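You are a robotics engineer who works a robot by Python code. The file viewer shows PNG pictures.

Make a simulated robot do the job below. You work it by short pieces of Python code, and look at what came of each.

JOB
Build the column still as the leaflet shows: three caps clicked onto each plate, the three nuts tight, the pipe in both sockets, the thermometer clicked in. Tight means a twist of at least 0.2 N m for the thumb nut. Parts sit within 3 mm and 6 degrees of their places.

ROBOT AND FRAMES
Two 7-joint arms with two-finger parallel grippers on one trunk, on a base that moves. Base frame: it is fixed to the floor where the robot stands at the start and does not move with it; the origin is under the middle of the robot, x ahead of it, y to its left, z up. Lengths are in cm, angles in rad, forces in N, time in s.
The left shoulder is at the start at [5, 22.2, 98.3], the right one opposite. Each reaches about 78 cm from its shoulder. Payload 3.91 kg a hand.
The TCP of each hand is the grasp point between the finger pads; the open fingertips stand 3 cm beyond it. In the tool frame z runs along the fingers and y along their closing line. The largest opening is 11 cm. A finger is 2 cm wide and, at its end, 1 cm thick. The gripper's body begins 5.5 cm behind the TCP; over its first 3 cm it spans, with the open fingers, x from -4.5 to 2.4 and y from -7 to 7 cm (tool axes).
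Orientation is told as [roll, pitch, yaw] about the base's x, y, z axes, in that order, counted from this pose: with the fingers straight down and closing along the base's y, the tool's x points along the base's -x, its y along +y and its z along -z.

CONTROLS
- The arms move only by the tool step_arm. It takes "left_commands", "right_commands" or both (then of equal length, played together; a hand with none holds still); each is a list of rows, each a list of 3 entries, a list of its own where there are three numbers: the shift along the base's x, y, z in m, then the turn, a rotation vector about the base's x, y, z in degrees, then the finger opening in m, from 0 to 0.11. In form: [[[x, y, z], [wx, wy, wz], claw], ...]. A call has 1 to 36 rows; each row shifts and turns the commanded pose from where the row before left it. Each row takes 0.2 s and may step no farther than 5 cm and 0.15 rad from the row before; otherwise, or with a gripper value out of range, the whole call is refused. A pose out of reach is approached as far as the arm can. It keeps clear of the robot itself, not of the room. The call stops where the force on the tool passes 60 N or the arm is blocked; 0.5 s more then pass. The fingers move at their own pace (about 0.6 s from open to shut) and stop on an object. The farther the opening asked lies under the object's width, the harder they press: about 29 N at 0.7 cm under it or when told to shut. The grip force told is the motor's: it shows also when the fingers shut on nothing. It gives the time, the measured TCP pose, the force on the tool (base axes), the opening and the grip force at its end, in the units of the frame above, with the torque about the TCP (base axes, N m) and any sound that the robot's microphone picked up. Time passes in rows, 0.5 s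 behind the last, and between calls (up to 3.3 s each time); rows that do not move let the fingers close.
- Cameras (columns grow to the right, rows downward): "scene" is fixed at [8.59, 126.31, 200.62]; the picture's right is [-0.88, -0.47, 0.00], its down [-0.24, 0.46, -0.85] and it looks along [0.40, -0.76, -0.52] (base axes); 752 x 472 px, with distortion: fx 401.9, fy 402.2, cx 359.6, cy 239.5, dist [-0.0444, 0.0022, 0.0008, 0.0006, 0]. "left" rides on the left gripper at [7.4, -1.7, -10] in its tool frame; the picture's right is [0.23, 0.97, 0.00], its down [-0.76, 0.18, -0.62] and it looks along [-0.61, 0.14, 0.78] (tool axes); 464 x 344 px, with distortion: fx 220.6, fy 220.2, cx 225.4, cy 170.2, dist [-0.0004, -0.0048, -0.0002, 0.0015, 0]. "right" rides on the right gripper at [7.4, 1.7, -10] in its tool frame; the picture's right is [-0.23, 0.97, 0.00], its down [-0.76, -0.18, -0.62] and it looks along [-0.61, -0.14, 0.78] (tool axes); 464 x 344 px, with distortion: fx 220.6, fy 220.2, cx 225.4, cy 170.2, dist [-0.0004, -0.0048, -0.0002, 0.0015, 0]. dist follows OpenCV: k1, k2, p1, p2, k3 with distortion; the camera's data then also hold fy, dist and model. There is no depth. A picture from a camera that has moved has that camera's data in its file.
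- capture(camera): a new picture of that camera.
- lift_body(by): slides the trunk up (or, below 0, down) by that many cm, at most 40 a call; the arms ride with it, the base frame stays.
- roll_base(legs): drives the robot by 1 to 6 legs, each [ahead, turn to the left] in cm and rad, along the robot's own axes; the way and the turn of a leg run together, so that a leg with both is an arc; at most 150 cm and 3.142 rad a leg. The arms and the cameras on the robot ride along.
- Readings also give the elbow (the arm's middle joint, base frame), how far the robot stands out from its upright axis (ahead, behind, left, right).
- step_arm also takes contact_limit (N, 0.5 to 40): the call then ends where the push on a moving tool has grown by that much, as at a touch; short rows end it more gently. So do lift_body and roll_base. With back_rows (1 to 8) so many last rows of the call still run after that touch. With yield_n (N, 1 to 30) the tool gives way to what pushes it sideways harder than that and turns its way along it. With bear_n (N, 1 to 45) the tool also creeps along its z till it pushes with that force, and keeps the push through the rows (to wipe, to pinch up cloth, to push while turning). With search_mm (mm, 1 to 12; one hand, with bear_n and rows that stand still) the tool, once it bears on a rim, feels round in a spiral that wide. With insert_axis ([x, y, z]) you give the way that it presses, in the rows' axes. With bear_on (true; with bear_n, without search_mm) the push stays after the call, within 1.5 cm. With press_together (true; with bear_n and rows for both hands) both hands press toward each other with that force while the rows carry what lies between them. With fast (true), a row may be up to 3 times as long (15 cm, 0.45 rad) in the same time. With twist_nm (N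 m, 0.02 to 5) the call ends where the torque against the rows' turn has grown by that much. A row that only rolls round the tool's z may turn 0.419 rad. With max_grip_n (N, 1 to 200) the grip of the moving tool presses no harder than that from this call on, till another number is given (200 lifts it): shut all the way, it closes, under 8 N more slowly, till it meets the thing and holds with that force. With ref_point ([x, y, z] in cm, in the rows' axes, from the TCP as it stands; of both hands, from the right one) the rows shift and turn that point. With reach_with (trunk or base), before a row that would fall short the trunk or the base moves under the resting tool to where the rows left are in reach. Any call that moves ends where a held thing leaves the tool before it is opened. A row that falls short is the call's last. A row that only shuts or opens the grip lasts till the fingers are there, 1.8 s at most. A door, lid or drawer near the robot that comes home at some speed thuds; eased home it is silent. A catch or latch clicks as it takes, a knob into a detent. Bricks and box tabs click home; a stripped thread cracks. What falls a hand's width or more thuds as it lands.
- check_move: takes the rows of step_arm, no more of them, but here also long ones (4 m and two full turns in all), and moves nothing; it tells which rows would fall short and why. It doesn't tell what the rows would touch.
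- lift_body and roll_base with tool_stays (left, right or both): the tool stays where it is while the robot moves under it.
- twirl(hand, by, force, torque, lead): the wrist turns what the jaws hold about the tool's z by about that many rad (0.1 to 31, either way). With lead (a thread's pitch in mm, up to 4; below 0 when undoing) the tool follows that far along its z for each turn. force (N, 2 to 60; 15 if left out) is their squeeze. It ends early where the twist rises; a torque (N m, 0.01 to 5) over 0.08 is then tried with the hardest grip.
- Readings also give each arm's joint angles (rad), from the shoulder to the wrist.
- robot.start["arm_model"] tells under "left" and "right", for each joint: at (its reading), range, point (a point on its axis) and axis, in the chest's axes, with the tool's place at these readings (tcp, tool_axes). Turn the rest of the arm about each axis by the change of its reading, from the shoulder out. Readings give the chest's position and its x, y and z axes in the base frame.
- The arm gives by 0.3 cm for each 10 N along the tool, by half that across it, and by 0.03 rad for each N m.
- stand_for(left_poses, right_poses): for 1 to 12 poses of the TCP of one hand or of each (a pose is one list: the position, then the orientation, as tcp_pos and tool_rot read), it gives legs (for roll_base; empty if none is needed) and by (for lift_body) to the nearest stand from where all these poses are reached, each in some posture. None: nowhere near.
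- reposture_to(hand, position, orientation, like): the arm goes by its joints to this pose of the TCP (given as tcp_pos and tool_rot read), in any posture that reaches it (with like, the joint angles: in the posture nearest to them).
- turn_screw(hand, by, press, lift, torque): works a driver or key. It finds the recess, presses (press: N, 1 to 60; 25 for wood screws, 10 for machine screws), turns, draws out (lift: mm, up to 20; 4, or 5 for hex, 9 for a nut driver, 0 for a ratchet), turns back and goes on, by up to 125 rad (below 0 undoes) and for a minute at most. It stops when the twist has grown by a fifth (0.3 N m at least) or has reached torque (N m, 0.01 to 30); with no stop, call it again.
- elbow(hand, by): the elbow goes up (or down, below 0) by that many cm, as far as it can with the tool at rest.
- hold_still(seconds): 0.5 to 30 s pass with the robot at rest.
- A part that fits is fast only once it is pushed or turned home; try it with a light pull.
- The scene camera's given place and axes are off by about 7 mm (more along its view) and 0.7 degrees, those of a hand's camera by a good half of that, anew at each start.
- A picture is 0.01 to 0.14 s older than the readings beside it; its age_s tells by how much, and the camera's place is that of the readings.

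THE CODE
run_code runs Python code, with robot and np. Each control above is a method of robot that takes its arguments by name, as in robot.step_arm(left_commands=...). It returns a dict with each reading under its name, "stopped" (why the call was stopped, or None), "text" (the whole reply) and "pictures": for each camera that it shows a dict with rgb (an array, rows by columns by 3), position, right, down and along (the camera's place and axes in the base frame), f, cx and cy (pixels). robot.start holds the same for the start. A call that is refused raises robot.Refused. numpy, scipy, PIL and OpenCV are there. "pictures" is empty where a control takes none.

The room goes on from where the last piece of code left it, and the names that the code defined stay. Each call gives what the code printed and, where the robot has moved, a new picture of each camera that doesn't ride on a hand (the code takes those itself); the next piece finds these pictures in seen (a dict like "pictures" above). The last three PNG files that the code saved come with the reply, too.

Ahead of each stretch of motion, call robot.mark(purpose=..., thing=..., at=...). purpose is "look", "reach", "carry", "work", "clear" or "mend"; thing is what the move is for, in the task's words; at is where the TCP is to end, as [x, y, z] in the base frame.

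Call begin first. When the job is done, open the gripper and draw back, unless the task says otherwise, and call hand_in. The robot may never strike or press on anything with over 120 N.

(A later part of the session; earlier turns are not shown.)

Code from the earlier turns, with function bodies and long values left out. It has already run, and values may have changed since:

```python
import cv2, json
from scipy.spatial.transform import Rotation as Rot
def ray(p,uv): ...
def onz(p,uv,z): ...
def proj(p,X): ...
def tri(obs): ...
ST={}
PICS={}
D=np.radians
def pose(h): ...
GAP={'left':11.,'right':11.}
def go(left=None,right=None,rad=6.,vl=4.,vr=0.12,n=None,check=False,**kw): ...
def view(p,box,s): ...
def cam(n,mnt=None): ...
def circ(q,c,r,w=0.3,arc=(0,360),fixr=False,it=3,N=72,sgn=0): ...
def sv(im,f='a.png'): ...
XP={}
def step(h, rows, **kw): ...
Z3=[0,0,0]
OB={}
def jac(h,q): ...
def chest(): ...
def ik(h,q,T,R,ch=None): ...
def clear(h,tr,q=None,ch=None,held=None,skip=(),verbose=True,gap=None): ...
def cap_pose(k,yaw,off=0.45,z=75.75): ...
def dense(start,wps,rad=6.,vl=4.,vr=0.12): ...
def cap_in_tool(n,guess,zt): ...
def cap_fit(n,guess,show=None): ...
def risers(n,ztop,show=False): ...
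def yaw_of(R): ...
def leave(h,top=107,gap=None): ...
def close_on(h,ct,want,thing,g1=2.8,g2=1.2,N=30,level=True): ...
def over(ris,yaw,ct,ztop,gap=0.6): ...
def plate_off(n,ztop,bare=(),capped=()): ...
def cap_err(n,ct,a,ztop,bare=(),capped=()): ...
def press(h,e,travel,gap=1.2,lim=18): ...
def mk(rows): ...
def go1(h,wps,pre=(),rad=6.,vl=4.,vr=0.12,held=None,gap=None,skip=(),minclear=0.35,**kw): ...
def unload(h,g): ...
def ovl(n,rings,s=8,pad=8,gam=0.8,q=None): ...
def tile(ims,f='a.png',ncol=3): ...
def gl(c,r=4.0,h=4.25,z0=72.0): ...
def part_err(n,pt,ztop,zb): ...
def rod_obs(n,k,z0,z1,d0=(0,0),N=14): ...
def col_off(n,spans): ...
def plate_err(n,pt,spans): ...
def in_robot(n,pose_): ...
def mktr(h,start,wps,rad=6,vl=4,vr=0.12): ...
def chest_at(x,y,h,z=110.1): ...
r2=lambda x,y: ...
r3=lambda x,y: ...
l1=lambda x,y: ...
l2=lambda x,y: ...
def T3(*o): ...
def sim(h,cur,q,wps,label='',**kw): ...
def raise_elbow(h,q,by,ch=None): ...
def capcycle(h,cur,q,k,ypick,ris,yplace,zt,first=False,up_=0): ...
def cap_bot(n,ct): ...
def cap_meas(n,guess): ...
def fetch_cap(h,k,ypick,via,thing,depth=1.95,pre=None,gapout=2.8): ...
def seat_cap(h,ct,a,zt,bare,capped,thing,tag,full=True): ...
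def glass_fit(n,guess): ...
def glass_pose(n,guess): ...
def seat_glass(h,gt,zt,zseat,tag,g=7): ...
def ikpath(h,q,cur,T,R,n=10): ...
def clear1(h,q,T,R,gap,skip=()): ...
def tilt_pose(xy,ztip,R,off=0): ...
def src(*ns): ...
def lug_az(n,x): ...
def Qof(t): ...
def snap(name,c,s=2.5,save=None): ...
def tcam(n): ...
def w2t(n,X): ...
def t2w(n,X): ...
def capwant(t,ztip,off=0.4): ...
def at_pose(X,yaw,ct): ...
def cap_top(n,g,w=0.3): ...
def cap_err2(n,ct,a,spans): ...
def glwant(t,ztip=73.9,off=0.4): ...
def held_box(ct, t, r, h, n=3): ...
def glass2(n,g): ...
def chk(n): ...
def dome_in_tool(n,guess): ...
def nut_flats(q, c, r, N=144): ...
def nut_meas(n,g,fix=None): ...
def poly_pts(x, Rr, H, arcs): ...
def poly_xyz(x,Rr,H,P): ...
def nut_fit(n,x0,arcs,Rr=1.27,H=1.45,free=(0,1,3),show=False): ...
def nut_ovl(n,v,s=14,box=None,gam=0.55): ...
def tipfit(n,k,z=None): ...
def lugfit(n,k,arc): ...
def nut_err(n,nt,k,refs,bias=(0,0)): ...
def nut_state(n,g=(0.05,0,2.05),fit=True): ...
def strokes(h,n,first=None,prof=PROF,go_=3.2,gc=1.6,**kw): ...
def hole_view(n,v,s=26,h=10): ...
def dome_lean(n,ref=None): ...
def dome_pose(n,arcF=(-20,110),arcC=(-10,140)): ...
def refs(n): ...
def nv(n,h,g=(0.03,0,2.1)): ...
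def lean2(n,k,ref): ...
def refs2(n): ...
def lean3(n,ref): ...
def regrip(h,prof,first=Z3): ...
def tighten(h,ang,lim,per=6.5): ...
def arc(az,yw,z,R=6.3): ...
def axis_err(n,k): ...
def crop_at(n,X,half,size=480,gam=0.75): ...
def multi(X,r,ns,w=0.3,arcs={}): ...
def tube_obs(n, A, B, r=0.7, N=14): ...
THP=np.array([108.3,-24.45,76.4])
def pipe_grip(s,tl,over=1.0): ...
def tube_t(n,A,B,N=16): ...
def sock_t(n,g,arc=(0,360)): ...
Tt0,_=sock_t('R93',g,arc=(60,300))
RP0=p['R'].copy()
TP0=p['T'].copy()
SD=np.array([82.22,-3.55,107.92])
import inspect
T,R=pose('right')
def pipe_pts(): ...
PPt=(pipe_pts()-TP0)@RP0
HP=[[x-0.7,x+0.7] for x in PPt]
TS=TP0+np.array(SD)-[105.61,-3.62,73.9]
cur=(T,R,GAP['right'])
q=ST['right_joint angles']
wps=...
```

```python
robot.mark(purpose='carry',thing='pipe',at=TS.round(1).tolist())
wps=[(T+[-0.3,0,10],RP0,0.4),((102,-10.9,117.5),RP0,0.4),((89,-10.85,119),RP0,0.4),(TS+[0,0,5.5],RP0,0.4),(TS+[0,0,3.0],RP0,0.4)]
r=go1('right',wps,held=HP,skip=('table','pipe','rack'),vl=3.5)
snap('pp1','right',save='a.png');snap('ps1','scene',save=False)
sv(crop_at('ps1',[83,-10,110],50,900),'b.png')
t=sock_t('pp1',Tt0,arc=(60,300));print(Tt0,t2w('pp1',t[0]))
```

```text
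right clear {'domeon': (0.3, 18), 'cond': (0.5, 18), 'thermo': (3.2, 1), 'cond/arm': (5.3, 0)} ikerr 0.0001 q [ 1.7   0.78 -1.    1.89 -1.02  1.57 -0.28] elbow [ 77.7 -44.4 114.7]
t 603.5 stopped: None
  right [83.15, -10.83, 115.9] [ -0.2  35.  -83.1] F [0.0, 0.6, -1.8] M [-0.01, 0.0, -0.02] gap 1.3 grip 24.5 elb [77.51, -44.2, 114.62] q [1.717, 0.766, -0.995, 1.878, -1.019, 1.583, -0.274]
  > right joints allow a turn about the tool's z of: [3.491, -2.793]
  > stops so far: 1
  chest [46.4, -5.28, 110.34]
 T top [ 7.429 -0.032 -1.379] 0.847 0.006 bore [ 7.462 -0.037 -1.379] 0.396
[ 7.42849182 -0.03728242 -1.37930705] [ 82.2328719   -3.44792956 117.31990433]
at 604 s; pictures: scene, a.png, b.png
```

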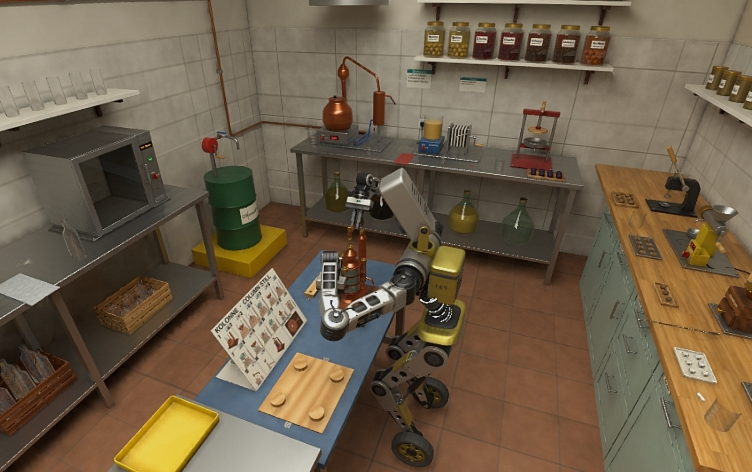

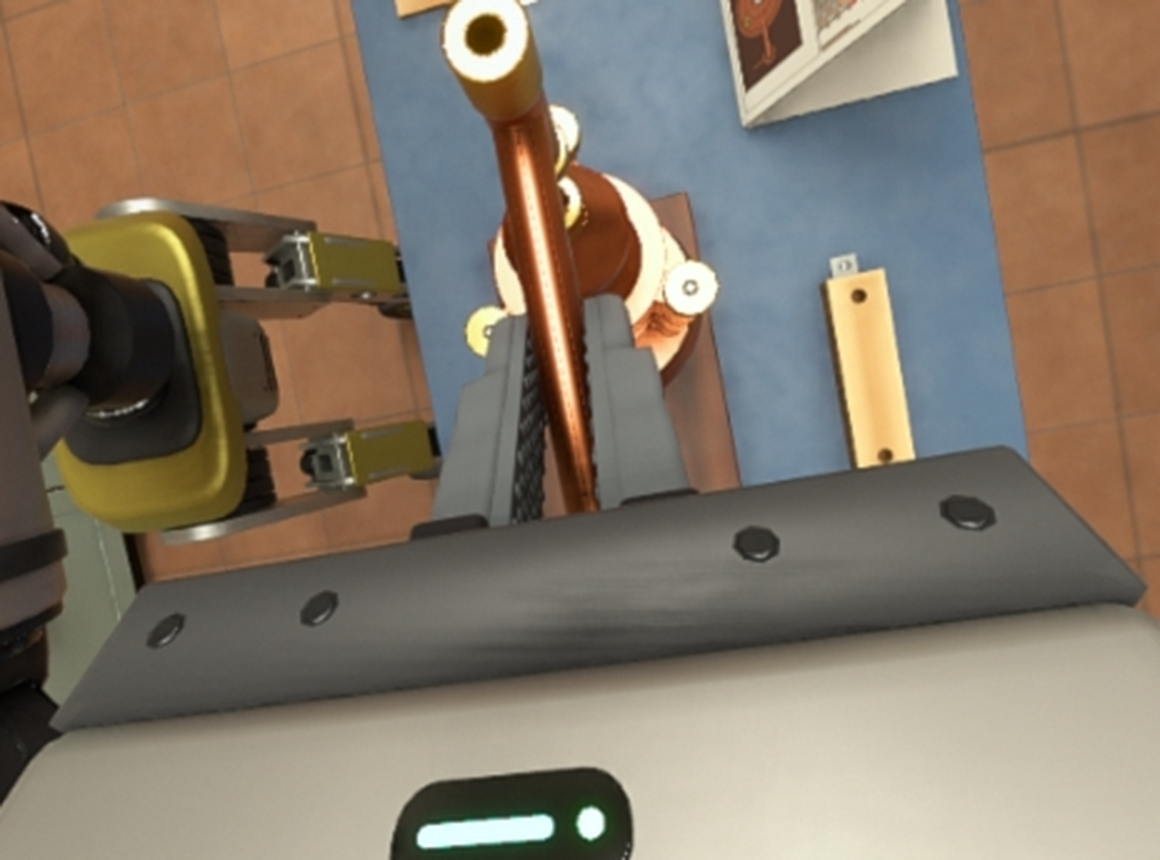

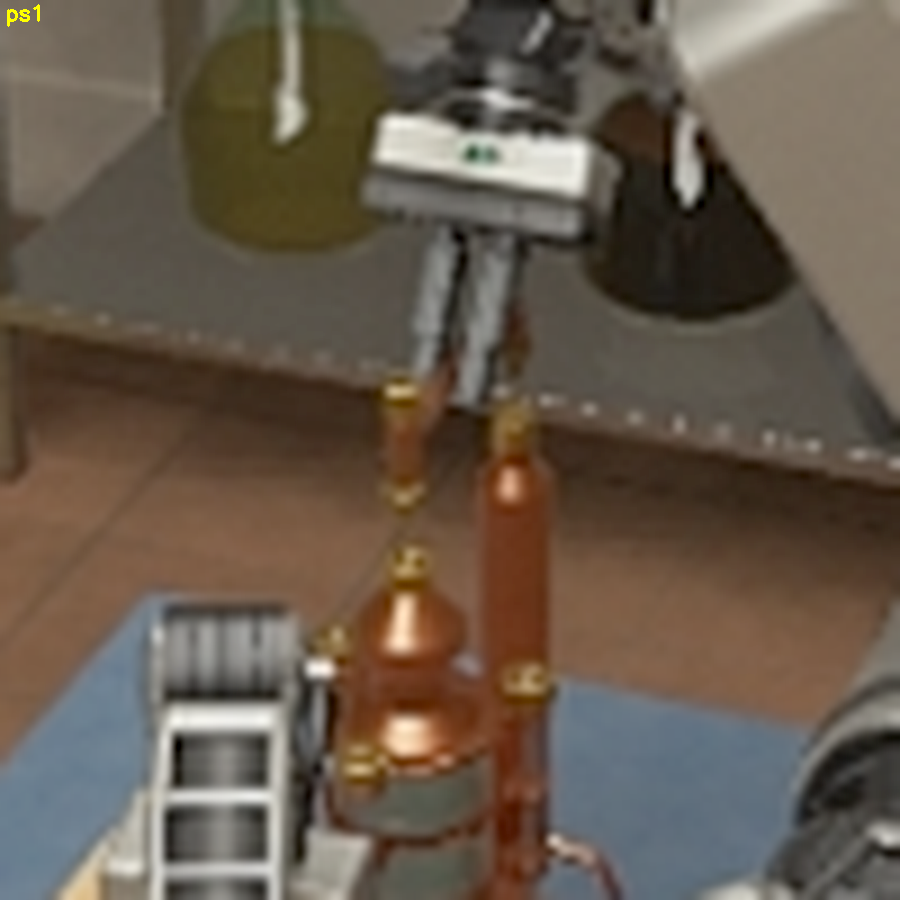

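```python
n='pp1';q=cam(n)
print('tip337',tipfit(n,'rt337'))
f=circ(q,XP['rt337'],1.3,0.2);print('nut337',f[0]-XP['rt337'],f[1],f[2])
Tw=t2w(n,Tt0)
print('T top',Tw)
col=Tw-[0,0,6.15]
im=ovl(n,[(np.array(SD),1.05),(np.array(SD),0.63,(0,255,255)),(col+[0,0,0.3],0.9,(255,0,255)),(XP['rt337'],0.22),(XP['rt337'],1.3),(XP['rt97'],1.3),(XP['rt217'],1.3)],s=1400,pad=15,gam=1.3)
sv(im,'a.png')
# rack holes
for uv in [(859/2.5,296/2.5),(885/2.5,456/2.5)]:
    c=onz(q,np.array(uv)-0.3,73.9);f=circ(q,c,0.6,0.4);f=circ(q,f[0],f[1],0.25);print(f[0].round(2),round(f[1],2),round(f[2],3))
T,R=pose('right');print(T,Rot.from_matrix(R@RP0.T).as_rotvec()*57.3)
```

```text
tip337 (array([0.03277522, 0.04121015]), np.float64(0.279), 0.028)
nut337 [-0.00391319 -0.08802837  0.        ] 1.2728907967508545 0.016599507153215433
T top [ 82.22801118  -3.44866187 117.31992375]
[105.72  -3.66  73.9 ] 0.64 0.015
[107.62 -18.6   73.9 ] 0.65 0.016
[ 83.17660325 -10.81543934 115.9353186 ] [-0.15051675 -0.05424197 -0.04673213]
at 604 s; pictures: a.png
```

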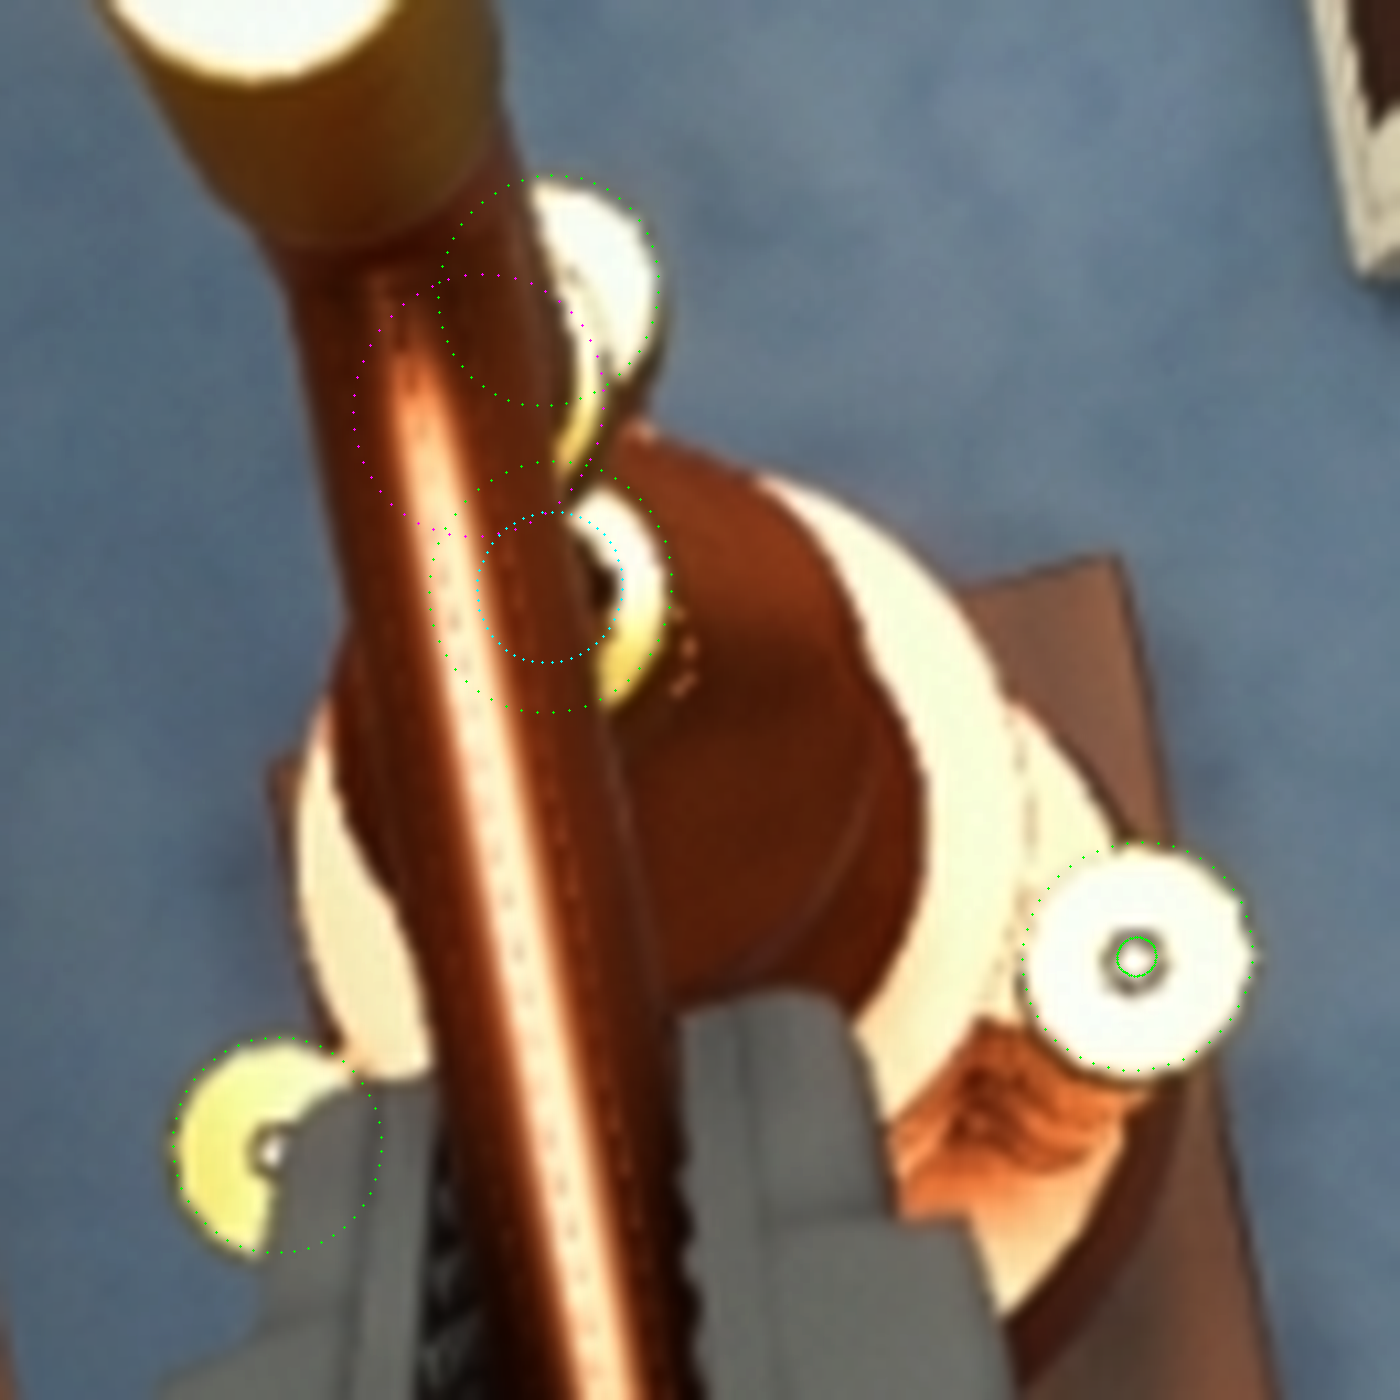

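```python
robot.mark(purpose='carry',thing='pipe',at=TS.round(1).tolist())
rows=[([0,-0.04,-0.3],[0.07,0.02,0.17],0.4),([0,-0.04,-0.4],[0.07,0.02,0.17],0.4)]+[([0,0,-0.3],Z3,0.4)]*6+[([0,0,-0.2],Z3,0.4)]*6
r=step('right',rows,contact_limit=7)
snap('pp2','right',save='a.png');snap('ps2','scene',save=False)
sv(crop_at('ps2',[83,-10,110],40,900),'b.png')
t=sock_t('pp2',Tt0,arc=(60,300));print(Tt0,t2w('pp2',t[0]))
```

```text
t 606.5 stopped: None
  right [83.06, -10.82, 112.32] [ -0.2  35.2 -82.6] F [-2.0, -0.1, 4.4] M [-0.04, 0.03, 0.05] gap 1.3 grip 24.7 elb [77.24, -45.19, 112.46] q [1.63, 0.81, -1.011, 1.958, -1.068, 1.524, -0.305]
  > right joints allow a turn about the tool's z of: [3.491, -2.793]
  > stops so far: 1
  chest [46.37, -5.27, 110.35]
 T top [ 7.428 -0.026 -1.379] 0.846 0.007 bore [ 7.46  -0.034 -1.379] 0.395
[ 7.42849182 -0.03728242 -1.37930705] [ 82.15059386  -3.47884225 113.77508766]
at 607 s; pictures: scene, a.png, b.png
```

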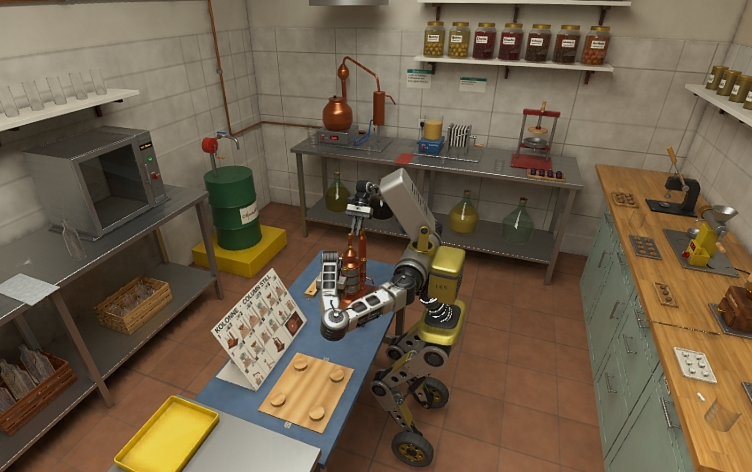

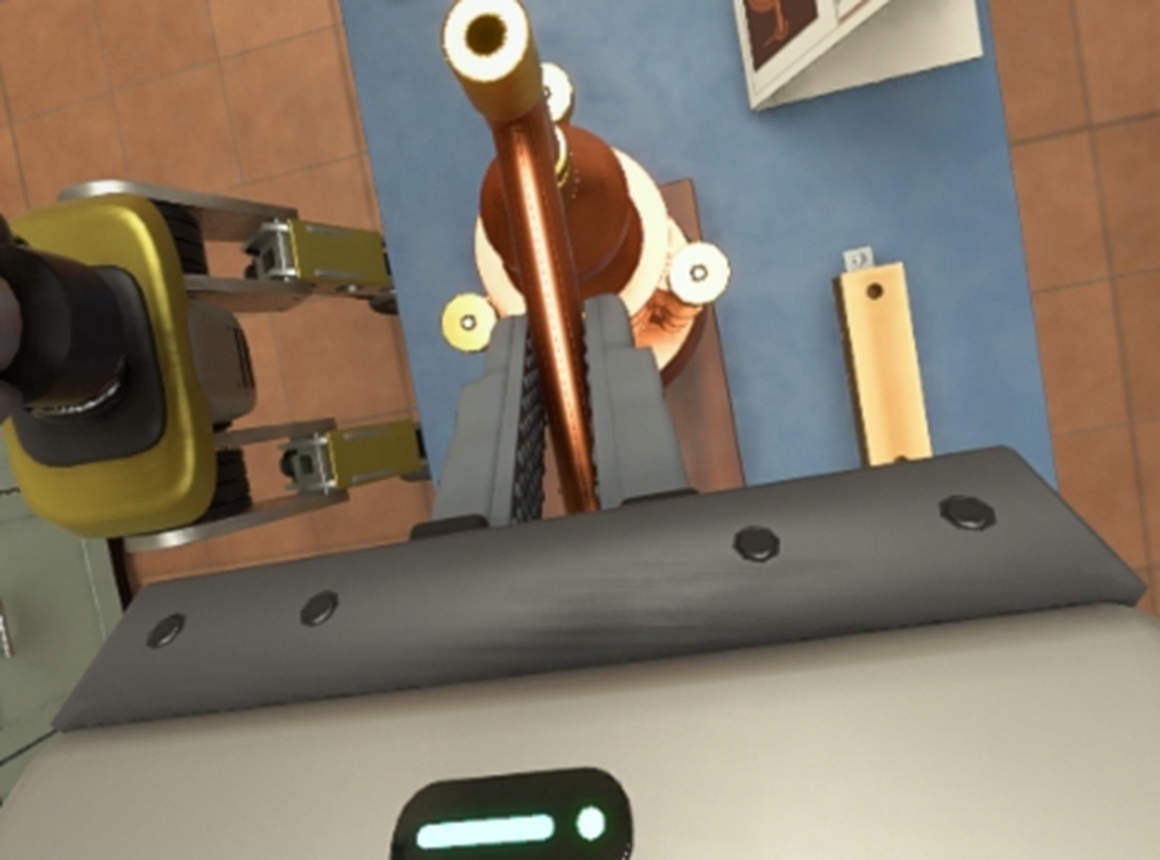

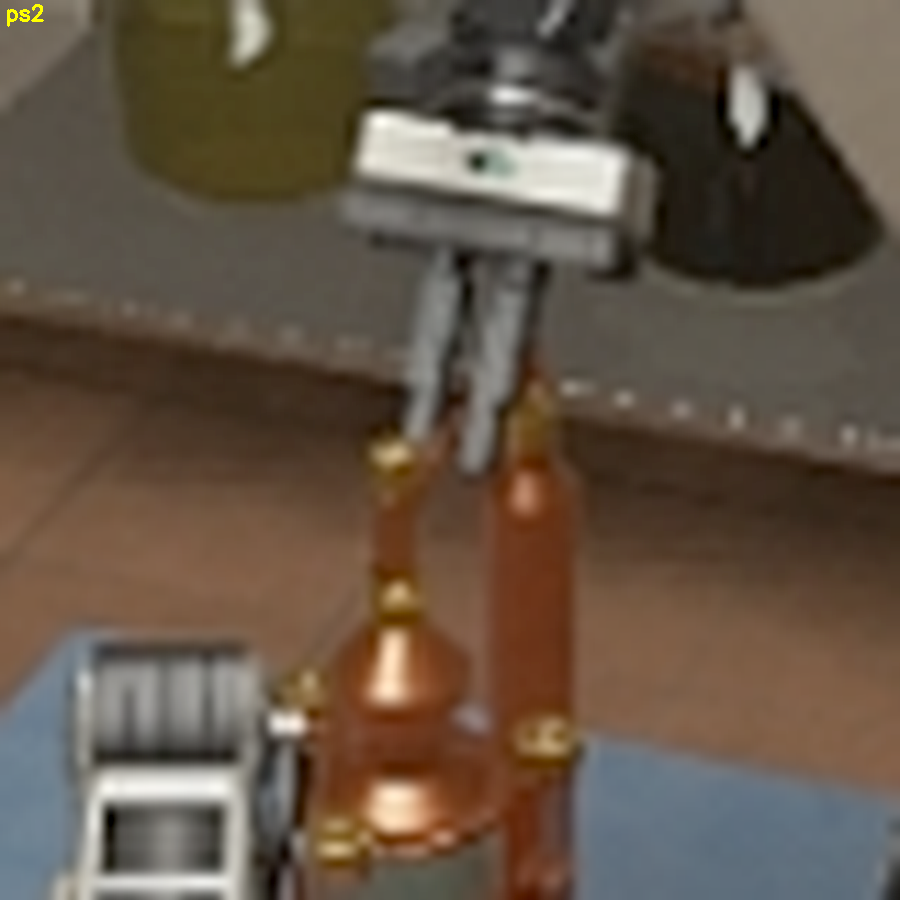

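```python
robot.mark(purpose='work',thing='pipe',at=[83.1,-10.8,112.3])
r=step('right',[([-0.03,0,-0.1],Z3,0.4)]+[([0,0,-0.1],Z3,0.4)]*4,contact_limit=9)
snap('pp3','right',save=False)
t=sock_t('pp3',Tt0,arc=(60,300));print(Tt0,t2w('pp3',t[0]))
for n in ['pp2','pp3']:
    q=cam(n);o=[]
    for k in ['rt337','rt217']:
        f=circ(q,XP[k],1.3,0.2);f=circ(q,f[0],f[1],0.12);o.append(f[0]);print(n,k,(f[0]-XP[k]).round(3),round(f[1],3))
    print(' span',np.linalg.norm(o[0]-o[1]).round(3),np.linalg.norm(XP['rt337']-XP['rt217']).round(3),PICS[n]['T'])
```

```text
t 608.2 stopped: stopped in row 5 (right hand): the force on the tool changed by as much as was asked; the commanded pose now lies on the row's line, as far along as the tool got
  right [83.04, -10.86, 112.3] [  0.3  35.6 -82.3] F [0.6, 0.1, 0.4] M [0.03, 0.01, 0.0] gap 1.3 grip 24.5 elb [77.08, -45.31, 112.55] q [1.625, 0.817, -1.005, 1.965, -1.072, 1.515, -0.307]
  > right joints allow a turn about the tool's z of: [3.491, -2.793]
  > stops so far: 1
  > stopped in row 5 (right hand): the force on the tool changed by as much as was asked; the commanded pose now lies on the row's line, as far along as the tool got
  chest [46.39, -5.28, 110.32]
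 T top [ 7.427 -0.024 -1.379] 0.844 0.007 bore [ 7.456 -0.022 -1.379] 0.393
[ 7.42849182 -0.03728242 -1.37930705] [ 82.10763556  -3.59711179 113.81446127]
pp2 rt337 [-0.098 -0.014  0.   ] 1.281
pp2 rt217 [-0.074 -0.019  0.   ] 1.271
 span 10.382 10.405 [ 83.15170393 -10.83426499 112.36915725]
pp3 rt337 [-0.112 -0.089  0.   ] 1.284
pp3 rt217 [-0.077 -0.093  0.   ] 1.274
 span 10.371 10.405 [ 83.10093914 -10.94233615 112.35641086]
at 608 s; pictures: scene
```

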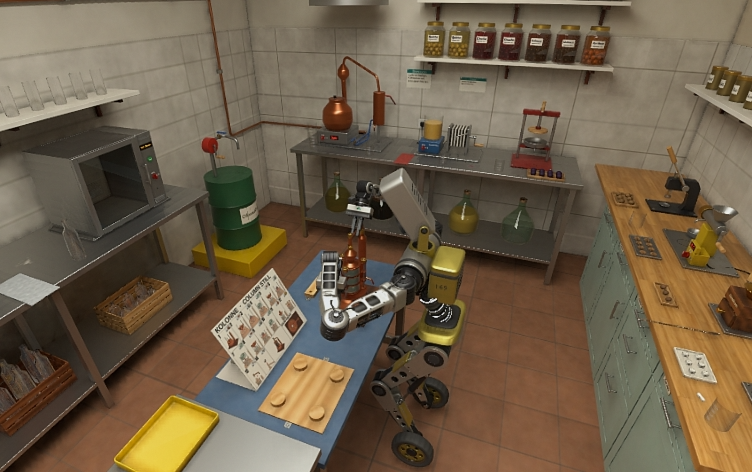

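```python
TT=np.array([82.2,-3.52,113.8])
X=np.r_[THP[:2],75.5];c=[]
for n,p in PICS.items():
    if n.startswith('_') or p.get('cam','scene')=='scene': continue
    try: q=cam(n)
    except Exception as e: continue
    d=(X-q['position'])@q['along']
    if d<3: continue
    uv=proj(q,[X])[0]
    if 15<uv[0]<450 and 15<uv[1]<330: c.append((round(d,1),n,uv.round(0)))
c.sort(key=lambda x:x[0]);print(c[:30]);print(list(PICS)[-20:])
ims=[crop_at(n,X,max(12,int(220*4.5/d)),480) for d,n,uv in c[:12]]
tile(ims,'a.png',4)
```

```text
[(np.float64(9.6), 'Rc6a', array([420.,  60.])), (np.float64(9.7), 'Rc6b', array([417.,  64.])), (np.float64(12.3), 'L71', array([207., 258.])), (np.float64(16.4), 'R66', array([ 82., 218.])), (np.float64(16.4), 'R67', array([ 82., 217.])), (np.float64(19.2), 'R94', array([265., 313.])), (np.float64(19.2), 'pp0', array([265., 313.])), (np.float64(19.4), 'R65', array([106., 200.])), (np.float64(19.8), 'R91', array([263., 308.])), (np.float64(35.1), 'L86', array([448.,  82.])), (np.float64(40.5), 'L24', array([130., 243.])), (np.float64(41.5), 'L29', array([149., 243.])), (np.float64(41.7), 'L23', array([133., 237.])), (np.float64(41.7), 'L31', array([150., 241.])), (np.float64(41.9), 'L22', array([132., 236.])), (np.float64(42.2), 'L81', array([396., 138.])), (np.float64(42.4), 'L28', array([151., 238.])), (np.float64(42.4), 'L30', array([150., 239.])), (np.float64(43.4), 'L80', array([391., 134.])), (np.float64(44.7), 'R75', array([120., 152.])), (np.float64(44.8), 'R76', array([120., 152.])), (np.float64(45.1), 'R87', array([123., 158.])), (np.float64(45.2), 'R86', array([124., 157.])), (np.float64(45.4), 'L79', array([383., 127.])), (np.float64(46.0), 'L21', array([142., 214.])), (np.float64(46.0), 'R74', array([123., 148.])), (np.float64(46.6),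 'R81', array([140., 167.])), (np.float64(46.8), 'pp2', array([368., 214.])), (np.float64(46.9), 'L27', array([158., 216.])), (np.float64(46.9), 'pp3', array([367., 214.]))]
['L882', 'R87', 'R880', 'R881', 'R882', 'R883', 'R89', 'R90a', 'R90', 'R91', 'R92', 'R93', 'R94', 'pp0', 'ps0', 'pp1', 'ps1', 'pp2', 'ps2', 'pp3']
at 608 s; pictures: a.png
```

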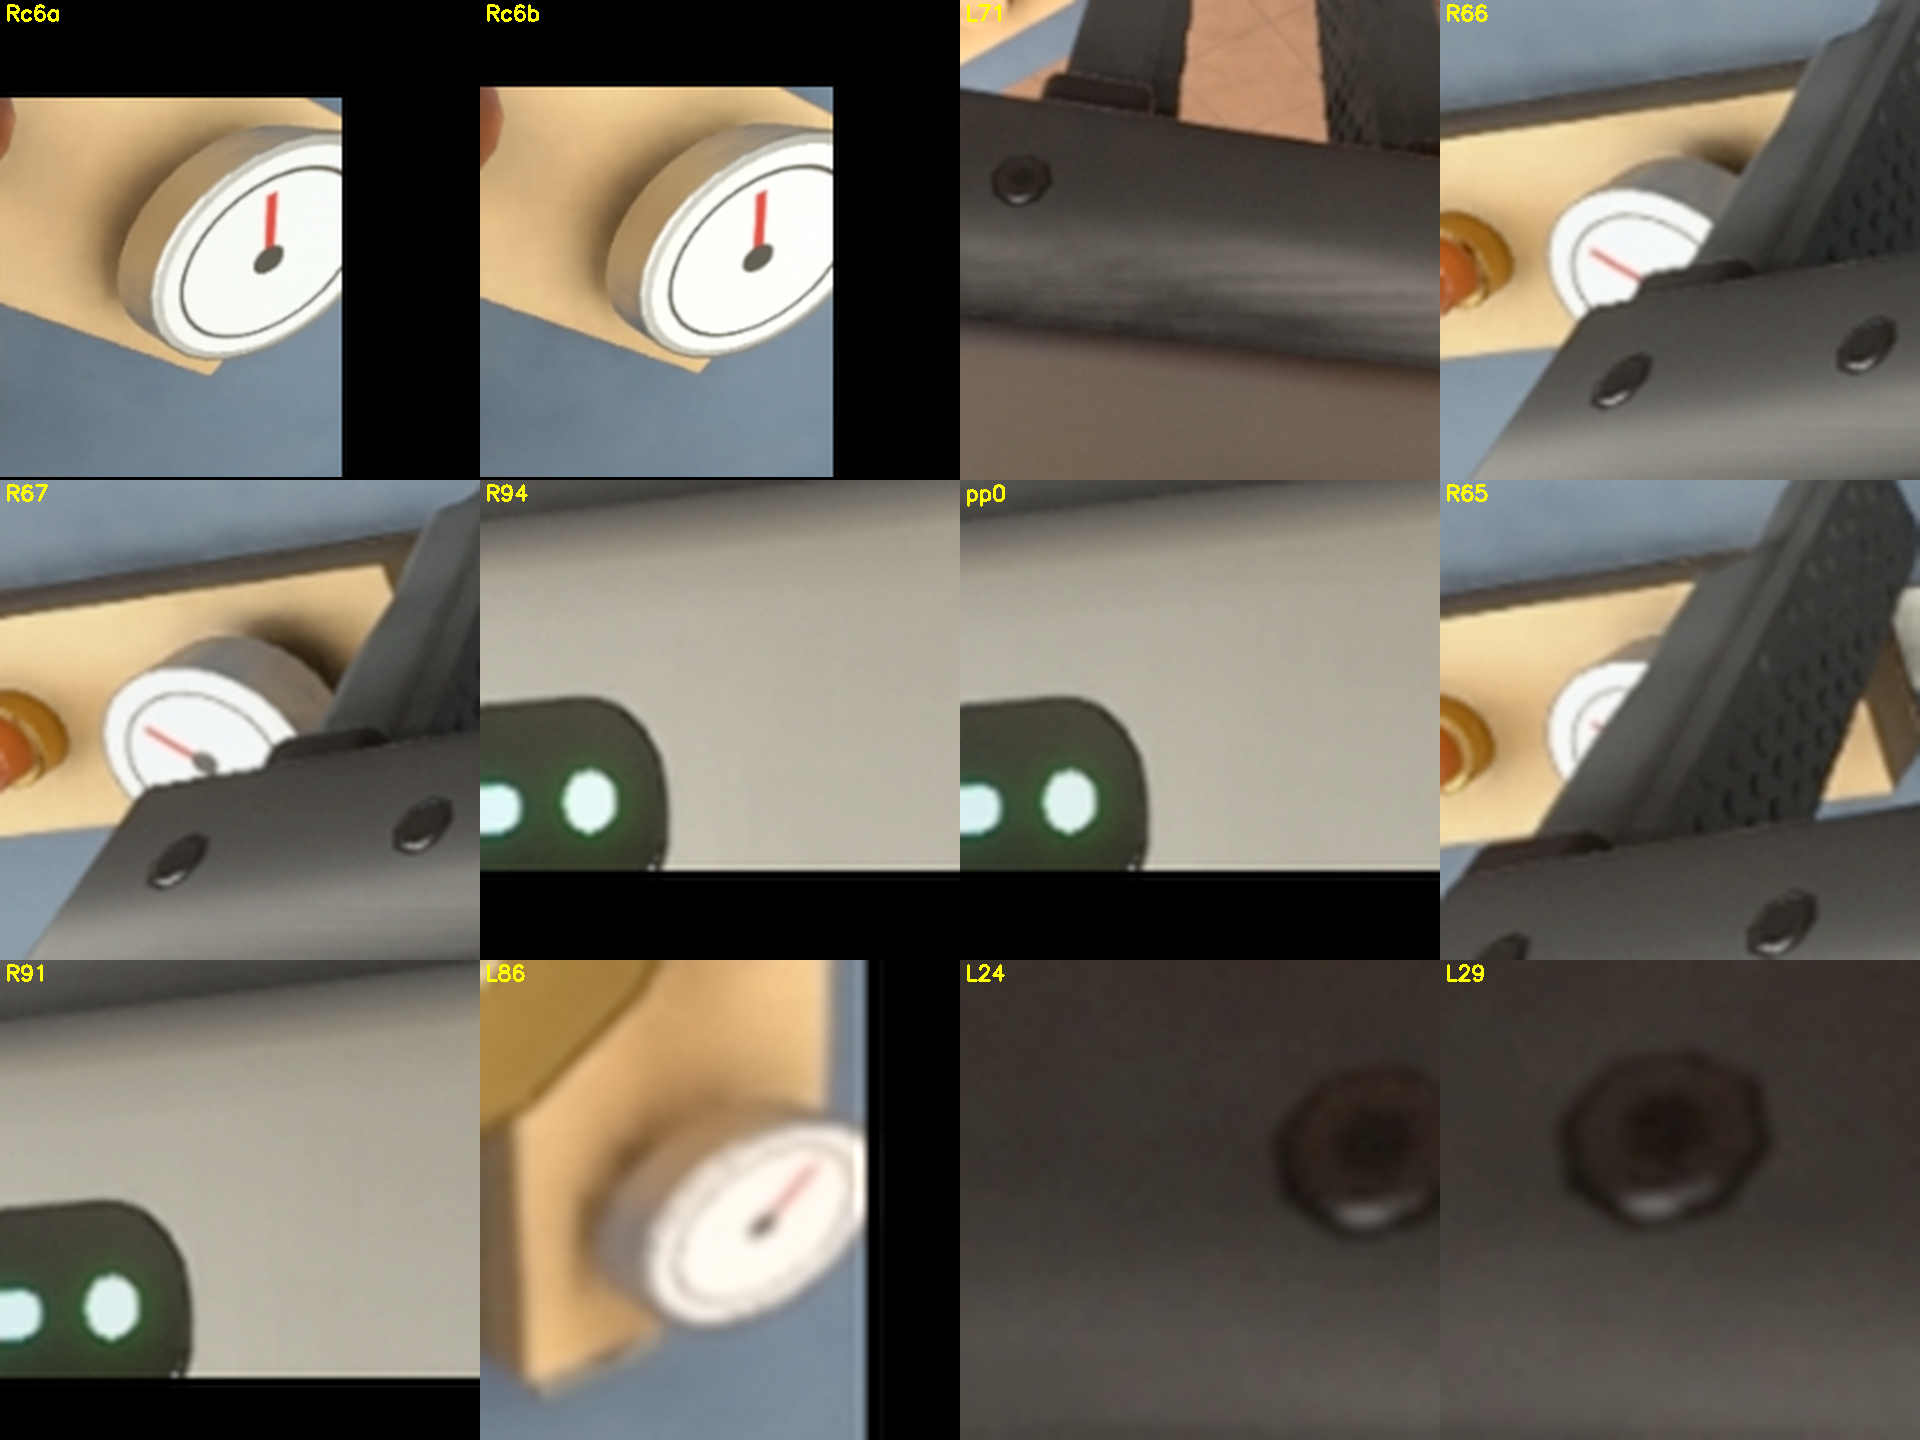

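```python
LF=OB['leaflet'][0];print(LF.min(0),LF.max(0))
Xl=LF.mean(0);c=[]
for n,p in PICS.items():
    if n.startswith('_') or p.get('cam','scene')=='scene': continue
    try: q=cam(n)
    except Exception as e: continue
    d=(Xl-q['position'])@q['along']
    if d<3: continue
    uv=proj(q,[Xl])[0]
    if 0<uv[0]<464 and 0<uv[1]<230: c.append((round(float(np.linalg.norm(Xl-q['position'])),1),n,uv.round(0)))
c.sort(key=lambda x:x[0]);print(c[:40])
ims=[]
for d,n,uv in c[:12]:
    b=PICS[n]['rgb'].copy();cv2.putText(b,n,(5,20),0,0.7,(255,255,0),2);ims.append(b)
tile(ims,'a.png',4)
def hub(n,X,half=12):
    q=cam(n);uv=proj(q,[X])[0];return uv
for n in ['Rc6a','Rc6b','R67','L86']:
    q=cam(n);print(n,proj(q,[np.r_[THP[:2],76.4]]),q['position'].round(1))
```

```text
[90.85263683 13.4        72.3       ] [111.51953414  57.52693104  98.713     ]
[(49.6, 'L882', array([  8., 178.])), (52.6, 'L2', array([280., 178.])), (54.2, 'R87', array([461., 184.])), (54.3, 'R86', array([461., 183.])), (54.5, 'R76', array([451., 189.])), (54.6, 'R75', array([450., 190.])), (55.3, 'L41', array([ 68., 229.])), (55.3, 'R74', array([444., 184.])), (55.4, 'L51', array([ 71., 228.])), (55.6, 'L7', array([ 72., 228.])), (56.5, 'L40', array([ 73., 221.])), (56.5, 'L45', array([116., 228.])), (56.7, 'L50', array([ 78., 220.])), (56.7, 'R73', array([432., 173.])), (56.9, 'L6', array([ 80., 220.])), (56.9, 'L68', array([ 78., 224.])), (56.9, 'L69', array([ 78., 224.])), (57.4, 'L67', array([ 81., 219.])), (58.2, 'L66', array([ 84., 214.])), (59.4, 'L65', array([ 89., 207.])), (69.8, 'L1', array([368., 210.])), (83.9, 'R3', array([224., 157.])), (83.9, 'R6', array([224., 157.])), (83.9, 'R7', array([224., 157.])), (83.9, 'R8', array([224., 157.])), (83.9, 'R9', array([224., 157.])), (83.9, 'R10', array([224.,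 157.])), (83.9, 'R11', array([224., 157.])), (83.9, 'R12', array([224., 157.])), (83.9, 'R16', array([224., 157.])), (83.9, 'R17', array([224., 156.])), (83.9, 'R18', array([224., 156.])), (83.9, 'R30', array([224., 156.])), (83.9, 'R37', array([224., 156.])), (83.9, 'R43', array([224., 156.])), (84.6, 'R45', array([228., 157.]))]
Rc6a [[435.47428963  65.41547477]] [106.7 -15.7  86. ]
Rc6b [[431.65103667  69.44144271]] [106.9 -15.7  86. ]
R67 [[ 73.80348759 223.94385554]] [116.7 -36.4  89.1]
L86 [[452.40209739  83.40642356]] [ 80.5  -0.3 112.1]
at 608 s; pictures: a.png
```

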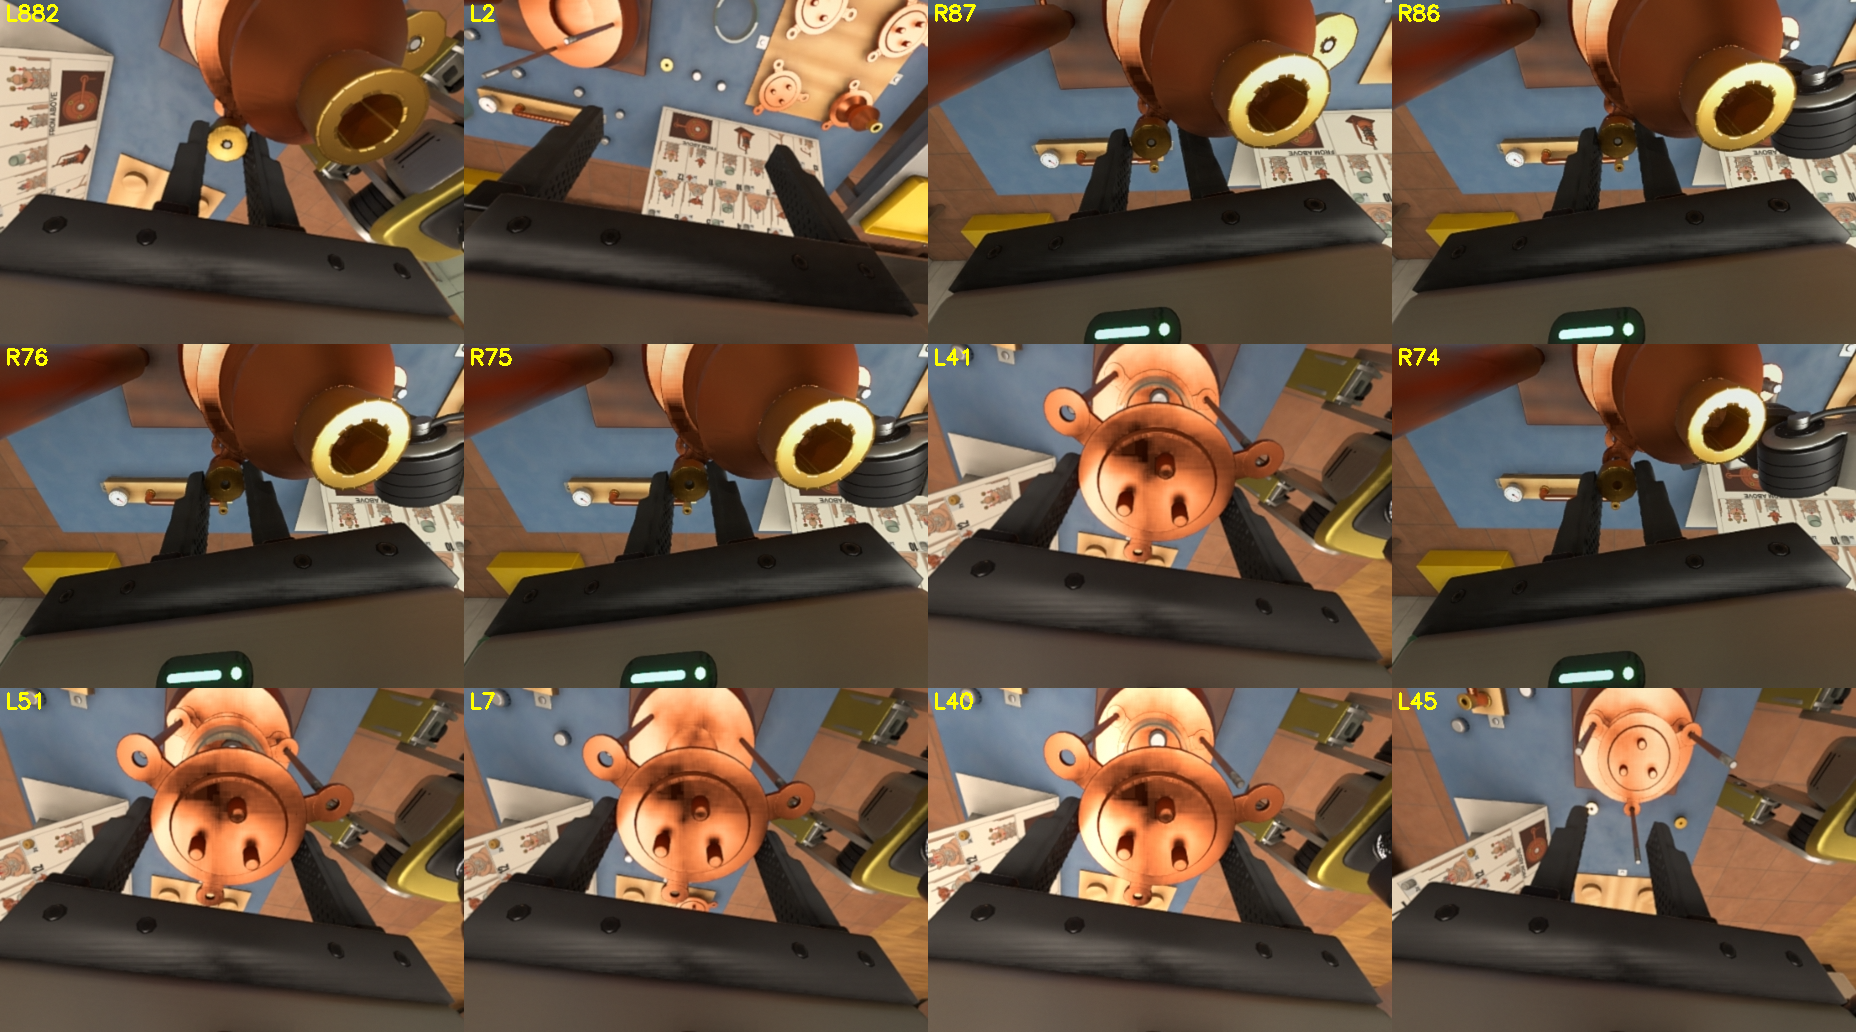

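```python
snap('pl0','left',save='a.png')
a=view(PICS['L882'],(40,55,130,190),7);b=view(PICS['L2'],(200,100,340,165),7)
tile([a,b],'b.png',2)
```

```text
at 608 s; pictures: a.png, b.png
```

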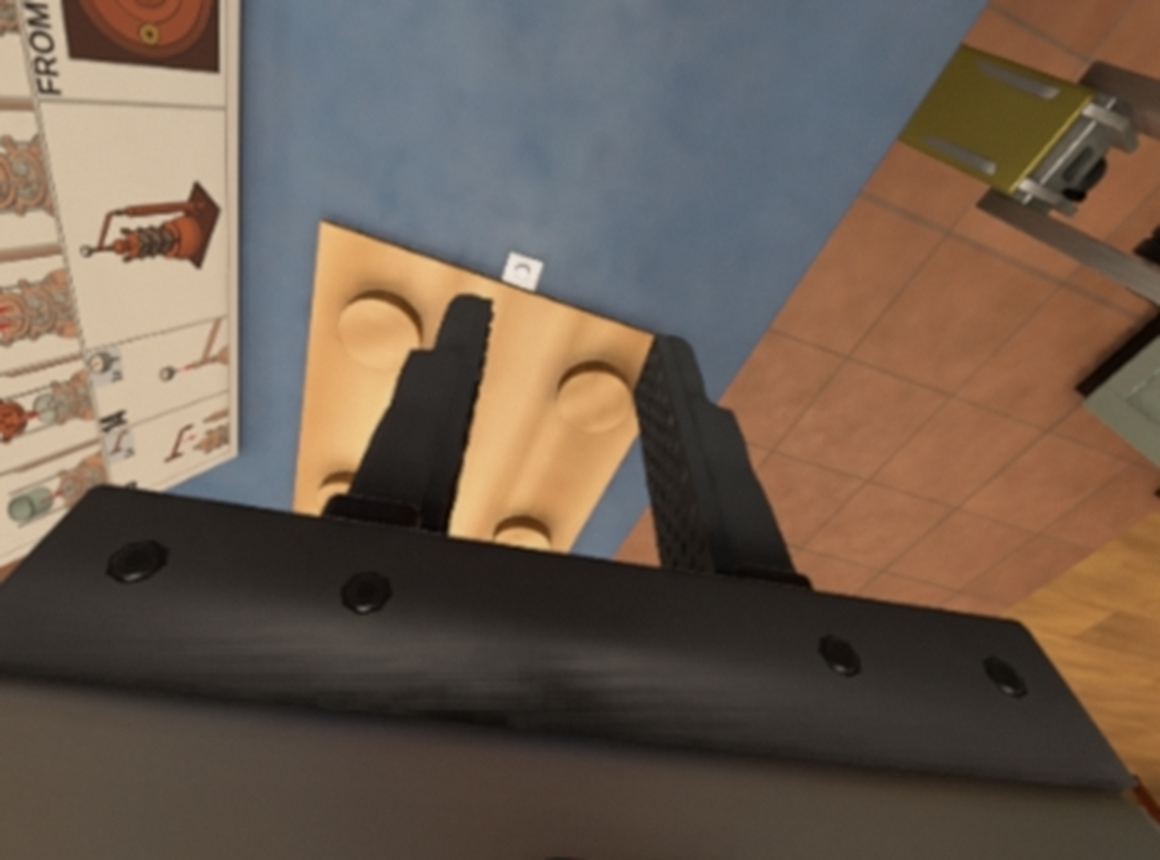

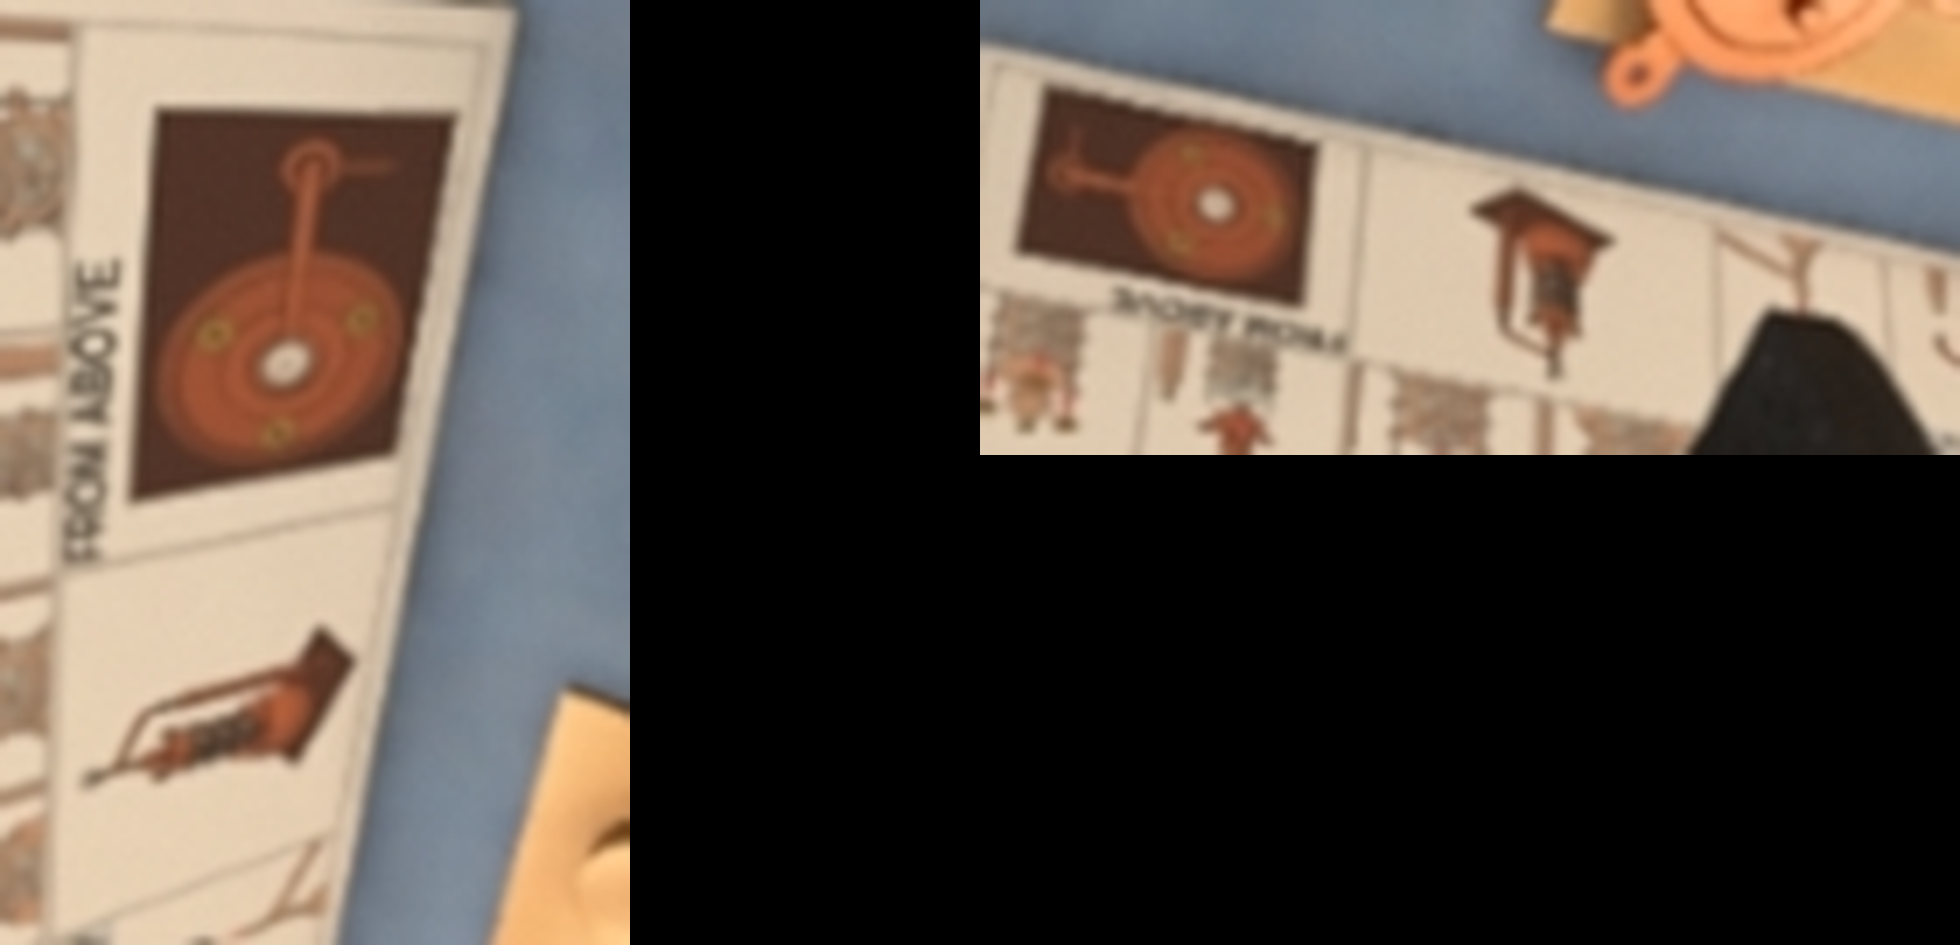

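```python
def rect(n,pts,W=500,H=340):
    p=PICS[n];src=np.array(pts,np.float32);dst=np.array([[0,0],[W,0],[W,H],[0,H]],np.float32)
    M=cv2.getPerspectiveTransform(src,dst);return cv2.warpPerspective(p['rgb'],M,(W,H),flags=cv2.INTER_CUBIC),M
# corners: leaflet top-left, top-right, bottom-right, bottom-left
pts=(np.array([[130,502],[155,106],[456,114],[396,455]])/7+[40,55]-0.5)
a,M=rect('L882',pts,1000,680)
# other pictures that show this panel
q=cam('L882')
LFn=np.linalg.svd(LF-LF.mean(0))[2][2]
def onplane(q,uv):
    o,d=ray(q,uv);return o+d*((LF.mean(0)-o)@LFn)/(d@LFn)
C=np.array([onplane(q,u) for u in pts]);print(C.round(1));Xc=C.mean(0);c=[]
for n,p in PICS.items():
    if n.startswith('_') or p.get('cam','scene')=='scene': continue
    try: q=cam(n)
    except Exception as e: continue
    d=(Xc-q['position'])@q['along']
    if d<3: continue
    uv=proj(q,C)
    if uv.min()>0 and uv[:,0].max()<464 and uv[:,1].max()<240: c.append((-round(cv2.contourArea(uv.astype(np.float32))),n))
c.sort();print(c[:20])
ims=[]
for ar,n in c[:12]:
    b,_=rect(n,proj(cam(n),C),480,330);cv2.putText(b,n,(5,20),0,0.7,(255,255,0),2);ims.append(b)
tile(ims,'a.png',4);sv(a,'b.png')
def darkspot(n,uv,h=8):
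    im=PICS[n]['rgb'].astype(float);u,v=int(round(uv[0])),int(round(uv[1]));s=im[v-h:v+h+1,u-h:u+h+1,0];w=np.maximum(0,(s.max()+s.min())/2-s)
    yy,xx=np.mgrid[v-h:v+h+1,u-h:u+h+1];return np.array([(w*xx).sum(),(w*yy).sum()])/w.sum()
o=[]
for n,g,h in [('Rc6a',(432,68),8),('Rc6b',(433,71),8),('L86',(452,85),3),('R75',None,2),('R87',None,2)]:
    q=cam(n);g=proj(q,[np.r_[THP[:2],76.4]])[0] if g is None else g
    uv=darkspot(n,g,h);print(n,uv.round(1),onz(q,uv,76.4).round(2));o.append((q,uv))
print(tri(o))
```

```text
[[ 98.7  26.4  79.2]
 [100.   16.5  79.2]
 [ 96.6  16.2  73.3]
 [ 95.3  26.   73.3]]
[(-2999, 'L21'), (-2885, 'L27'), (-2566, 'L17'), (-2350, 'L16'), (-2217, 'L36'), (-2216, 'L37'), (-2196, 'L35'), (-2160, 'L43'), (-2158, 'L44'), (-2115, 'L882'), (-2022, 'R81'), (-1991, 'L34'), (-1850, 'L10'), (-1792, 'L15'), (-1716, 'L53'), (-1715, 'L54'), (-1710, 'R87'), (-1708, 'R86'), (-1630, 'R76'), (-1627, 'R75')]
Rc6a [432.1  69.2] [108.14 -24.46  76.4 ]
Rc6b [431.6  72.4] [108.22 -24.56  76.4 ]
L86 [451.5  83.5] [108.18 -24.41  76.4 ]
R75 [117.4 154.6] [108.28 -24.57  76.4 ]
R87 [121.3 160.6] [108.28 -24.56  76.4 ]
(array([108.19382818, -24.48234466,  76.44693715]), [0.07117307551420861, 0.031043174116390293, 0.08473305255011053, 0.06468234322722251, 0.05357991975223295])
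at 608 s; pictures: a.png, b.png
```

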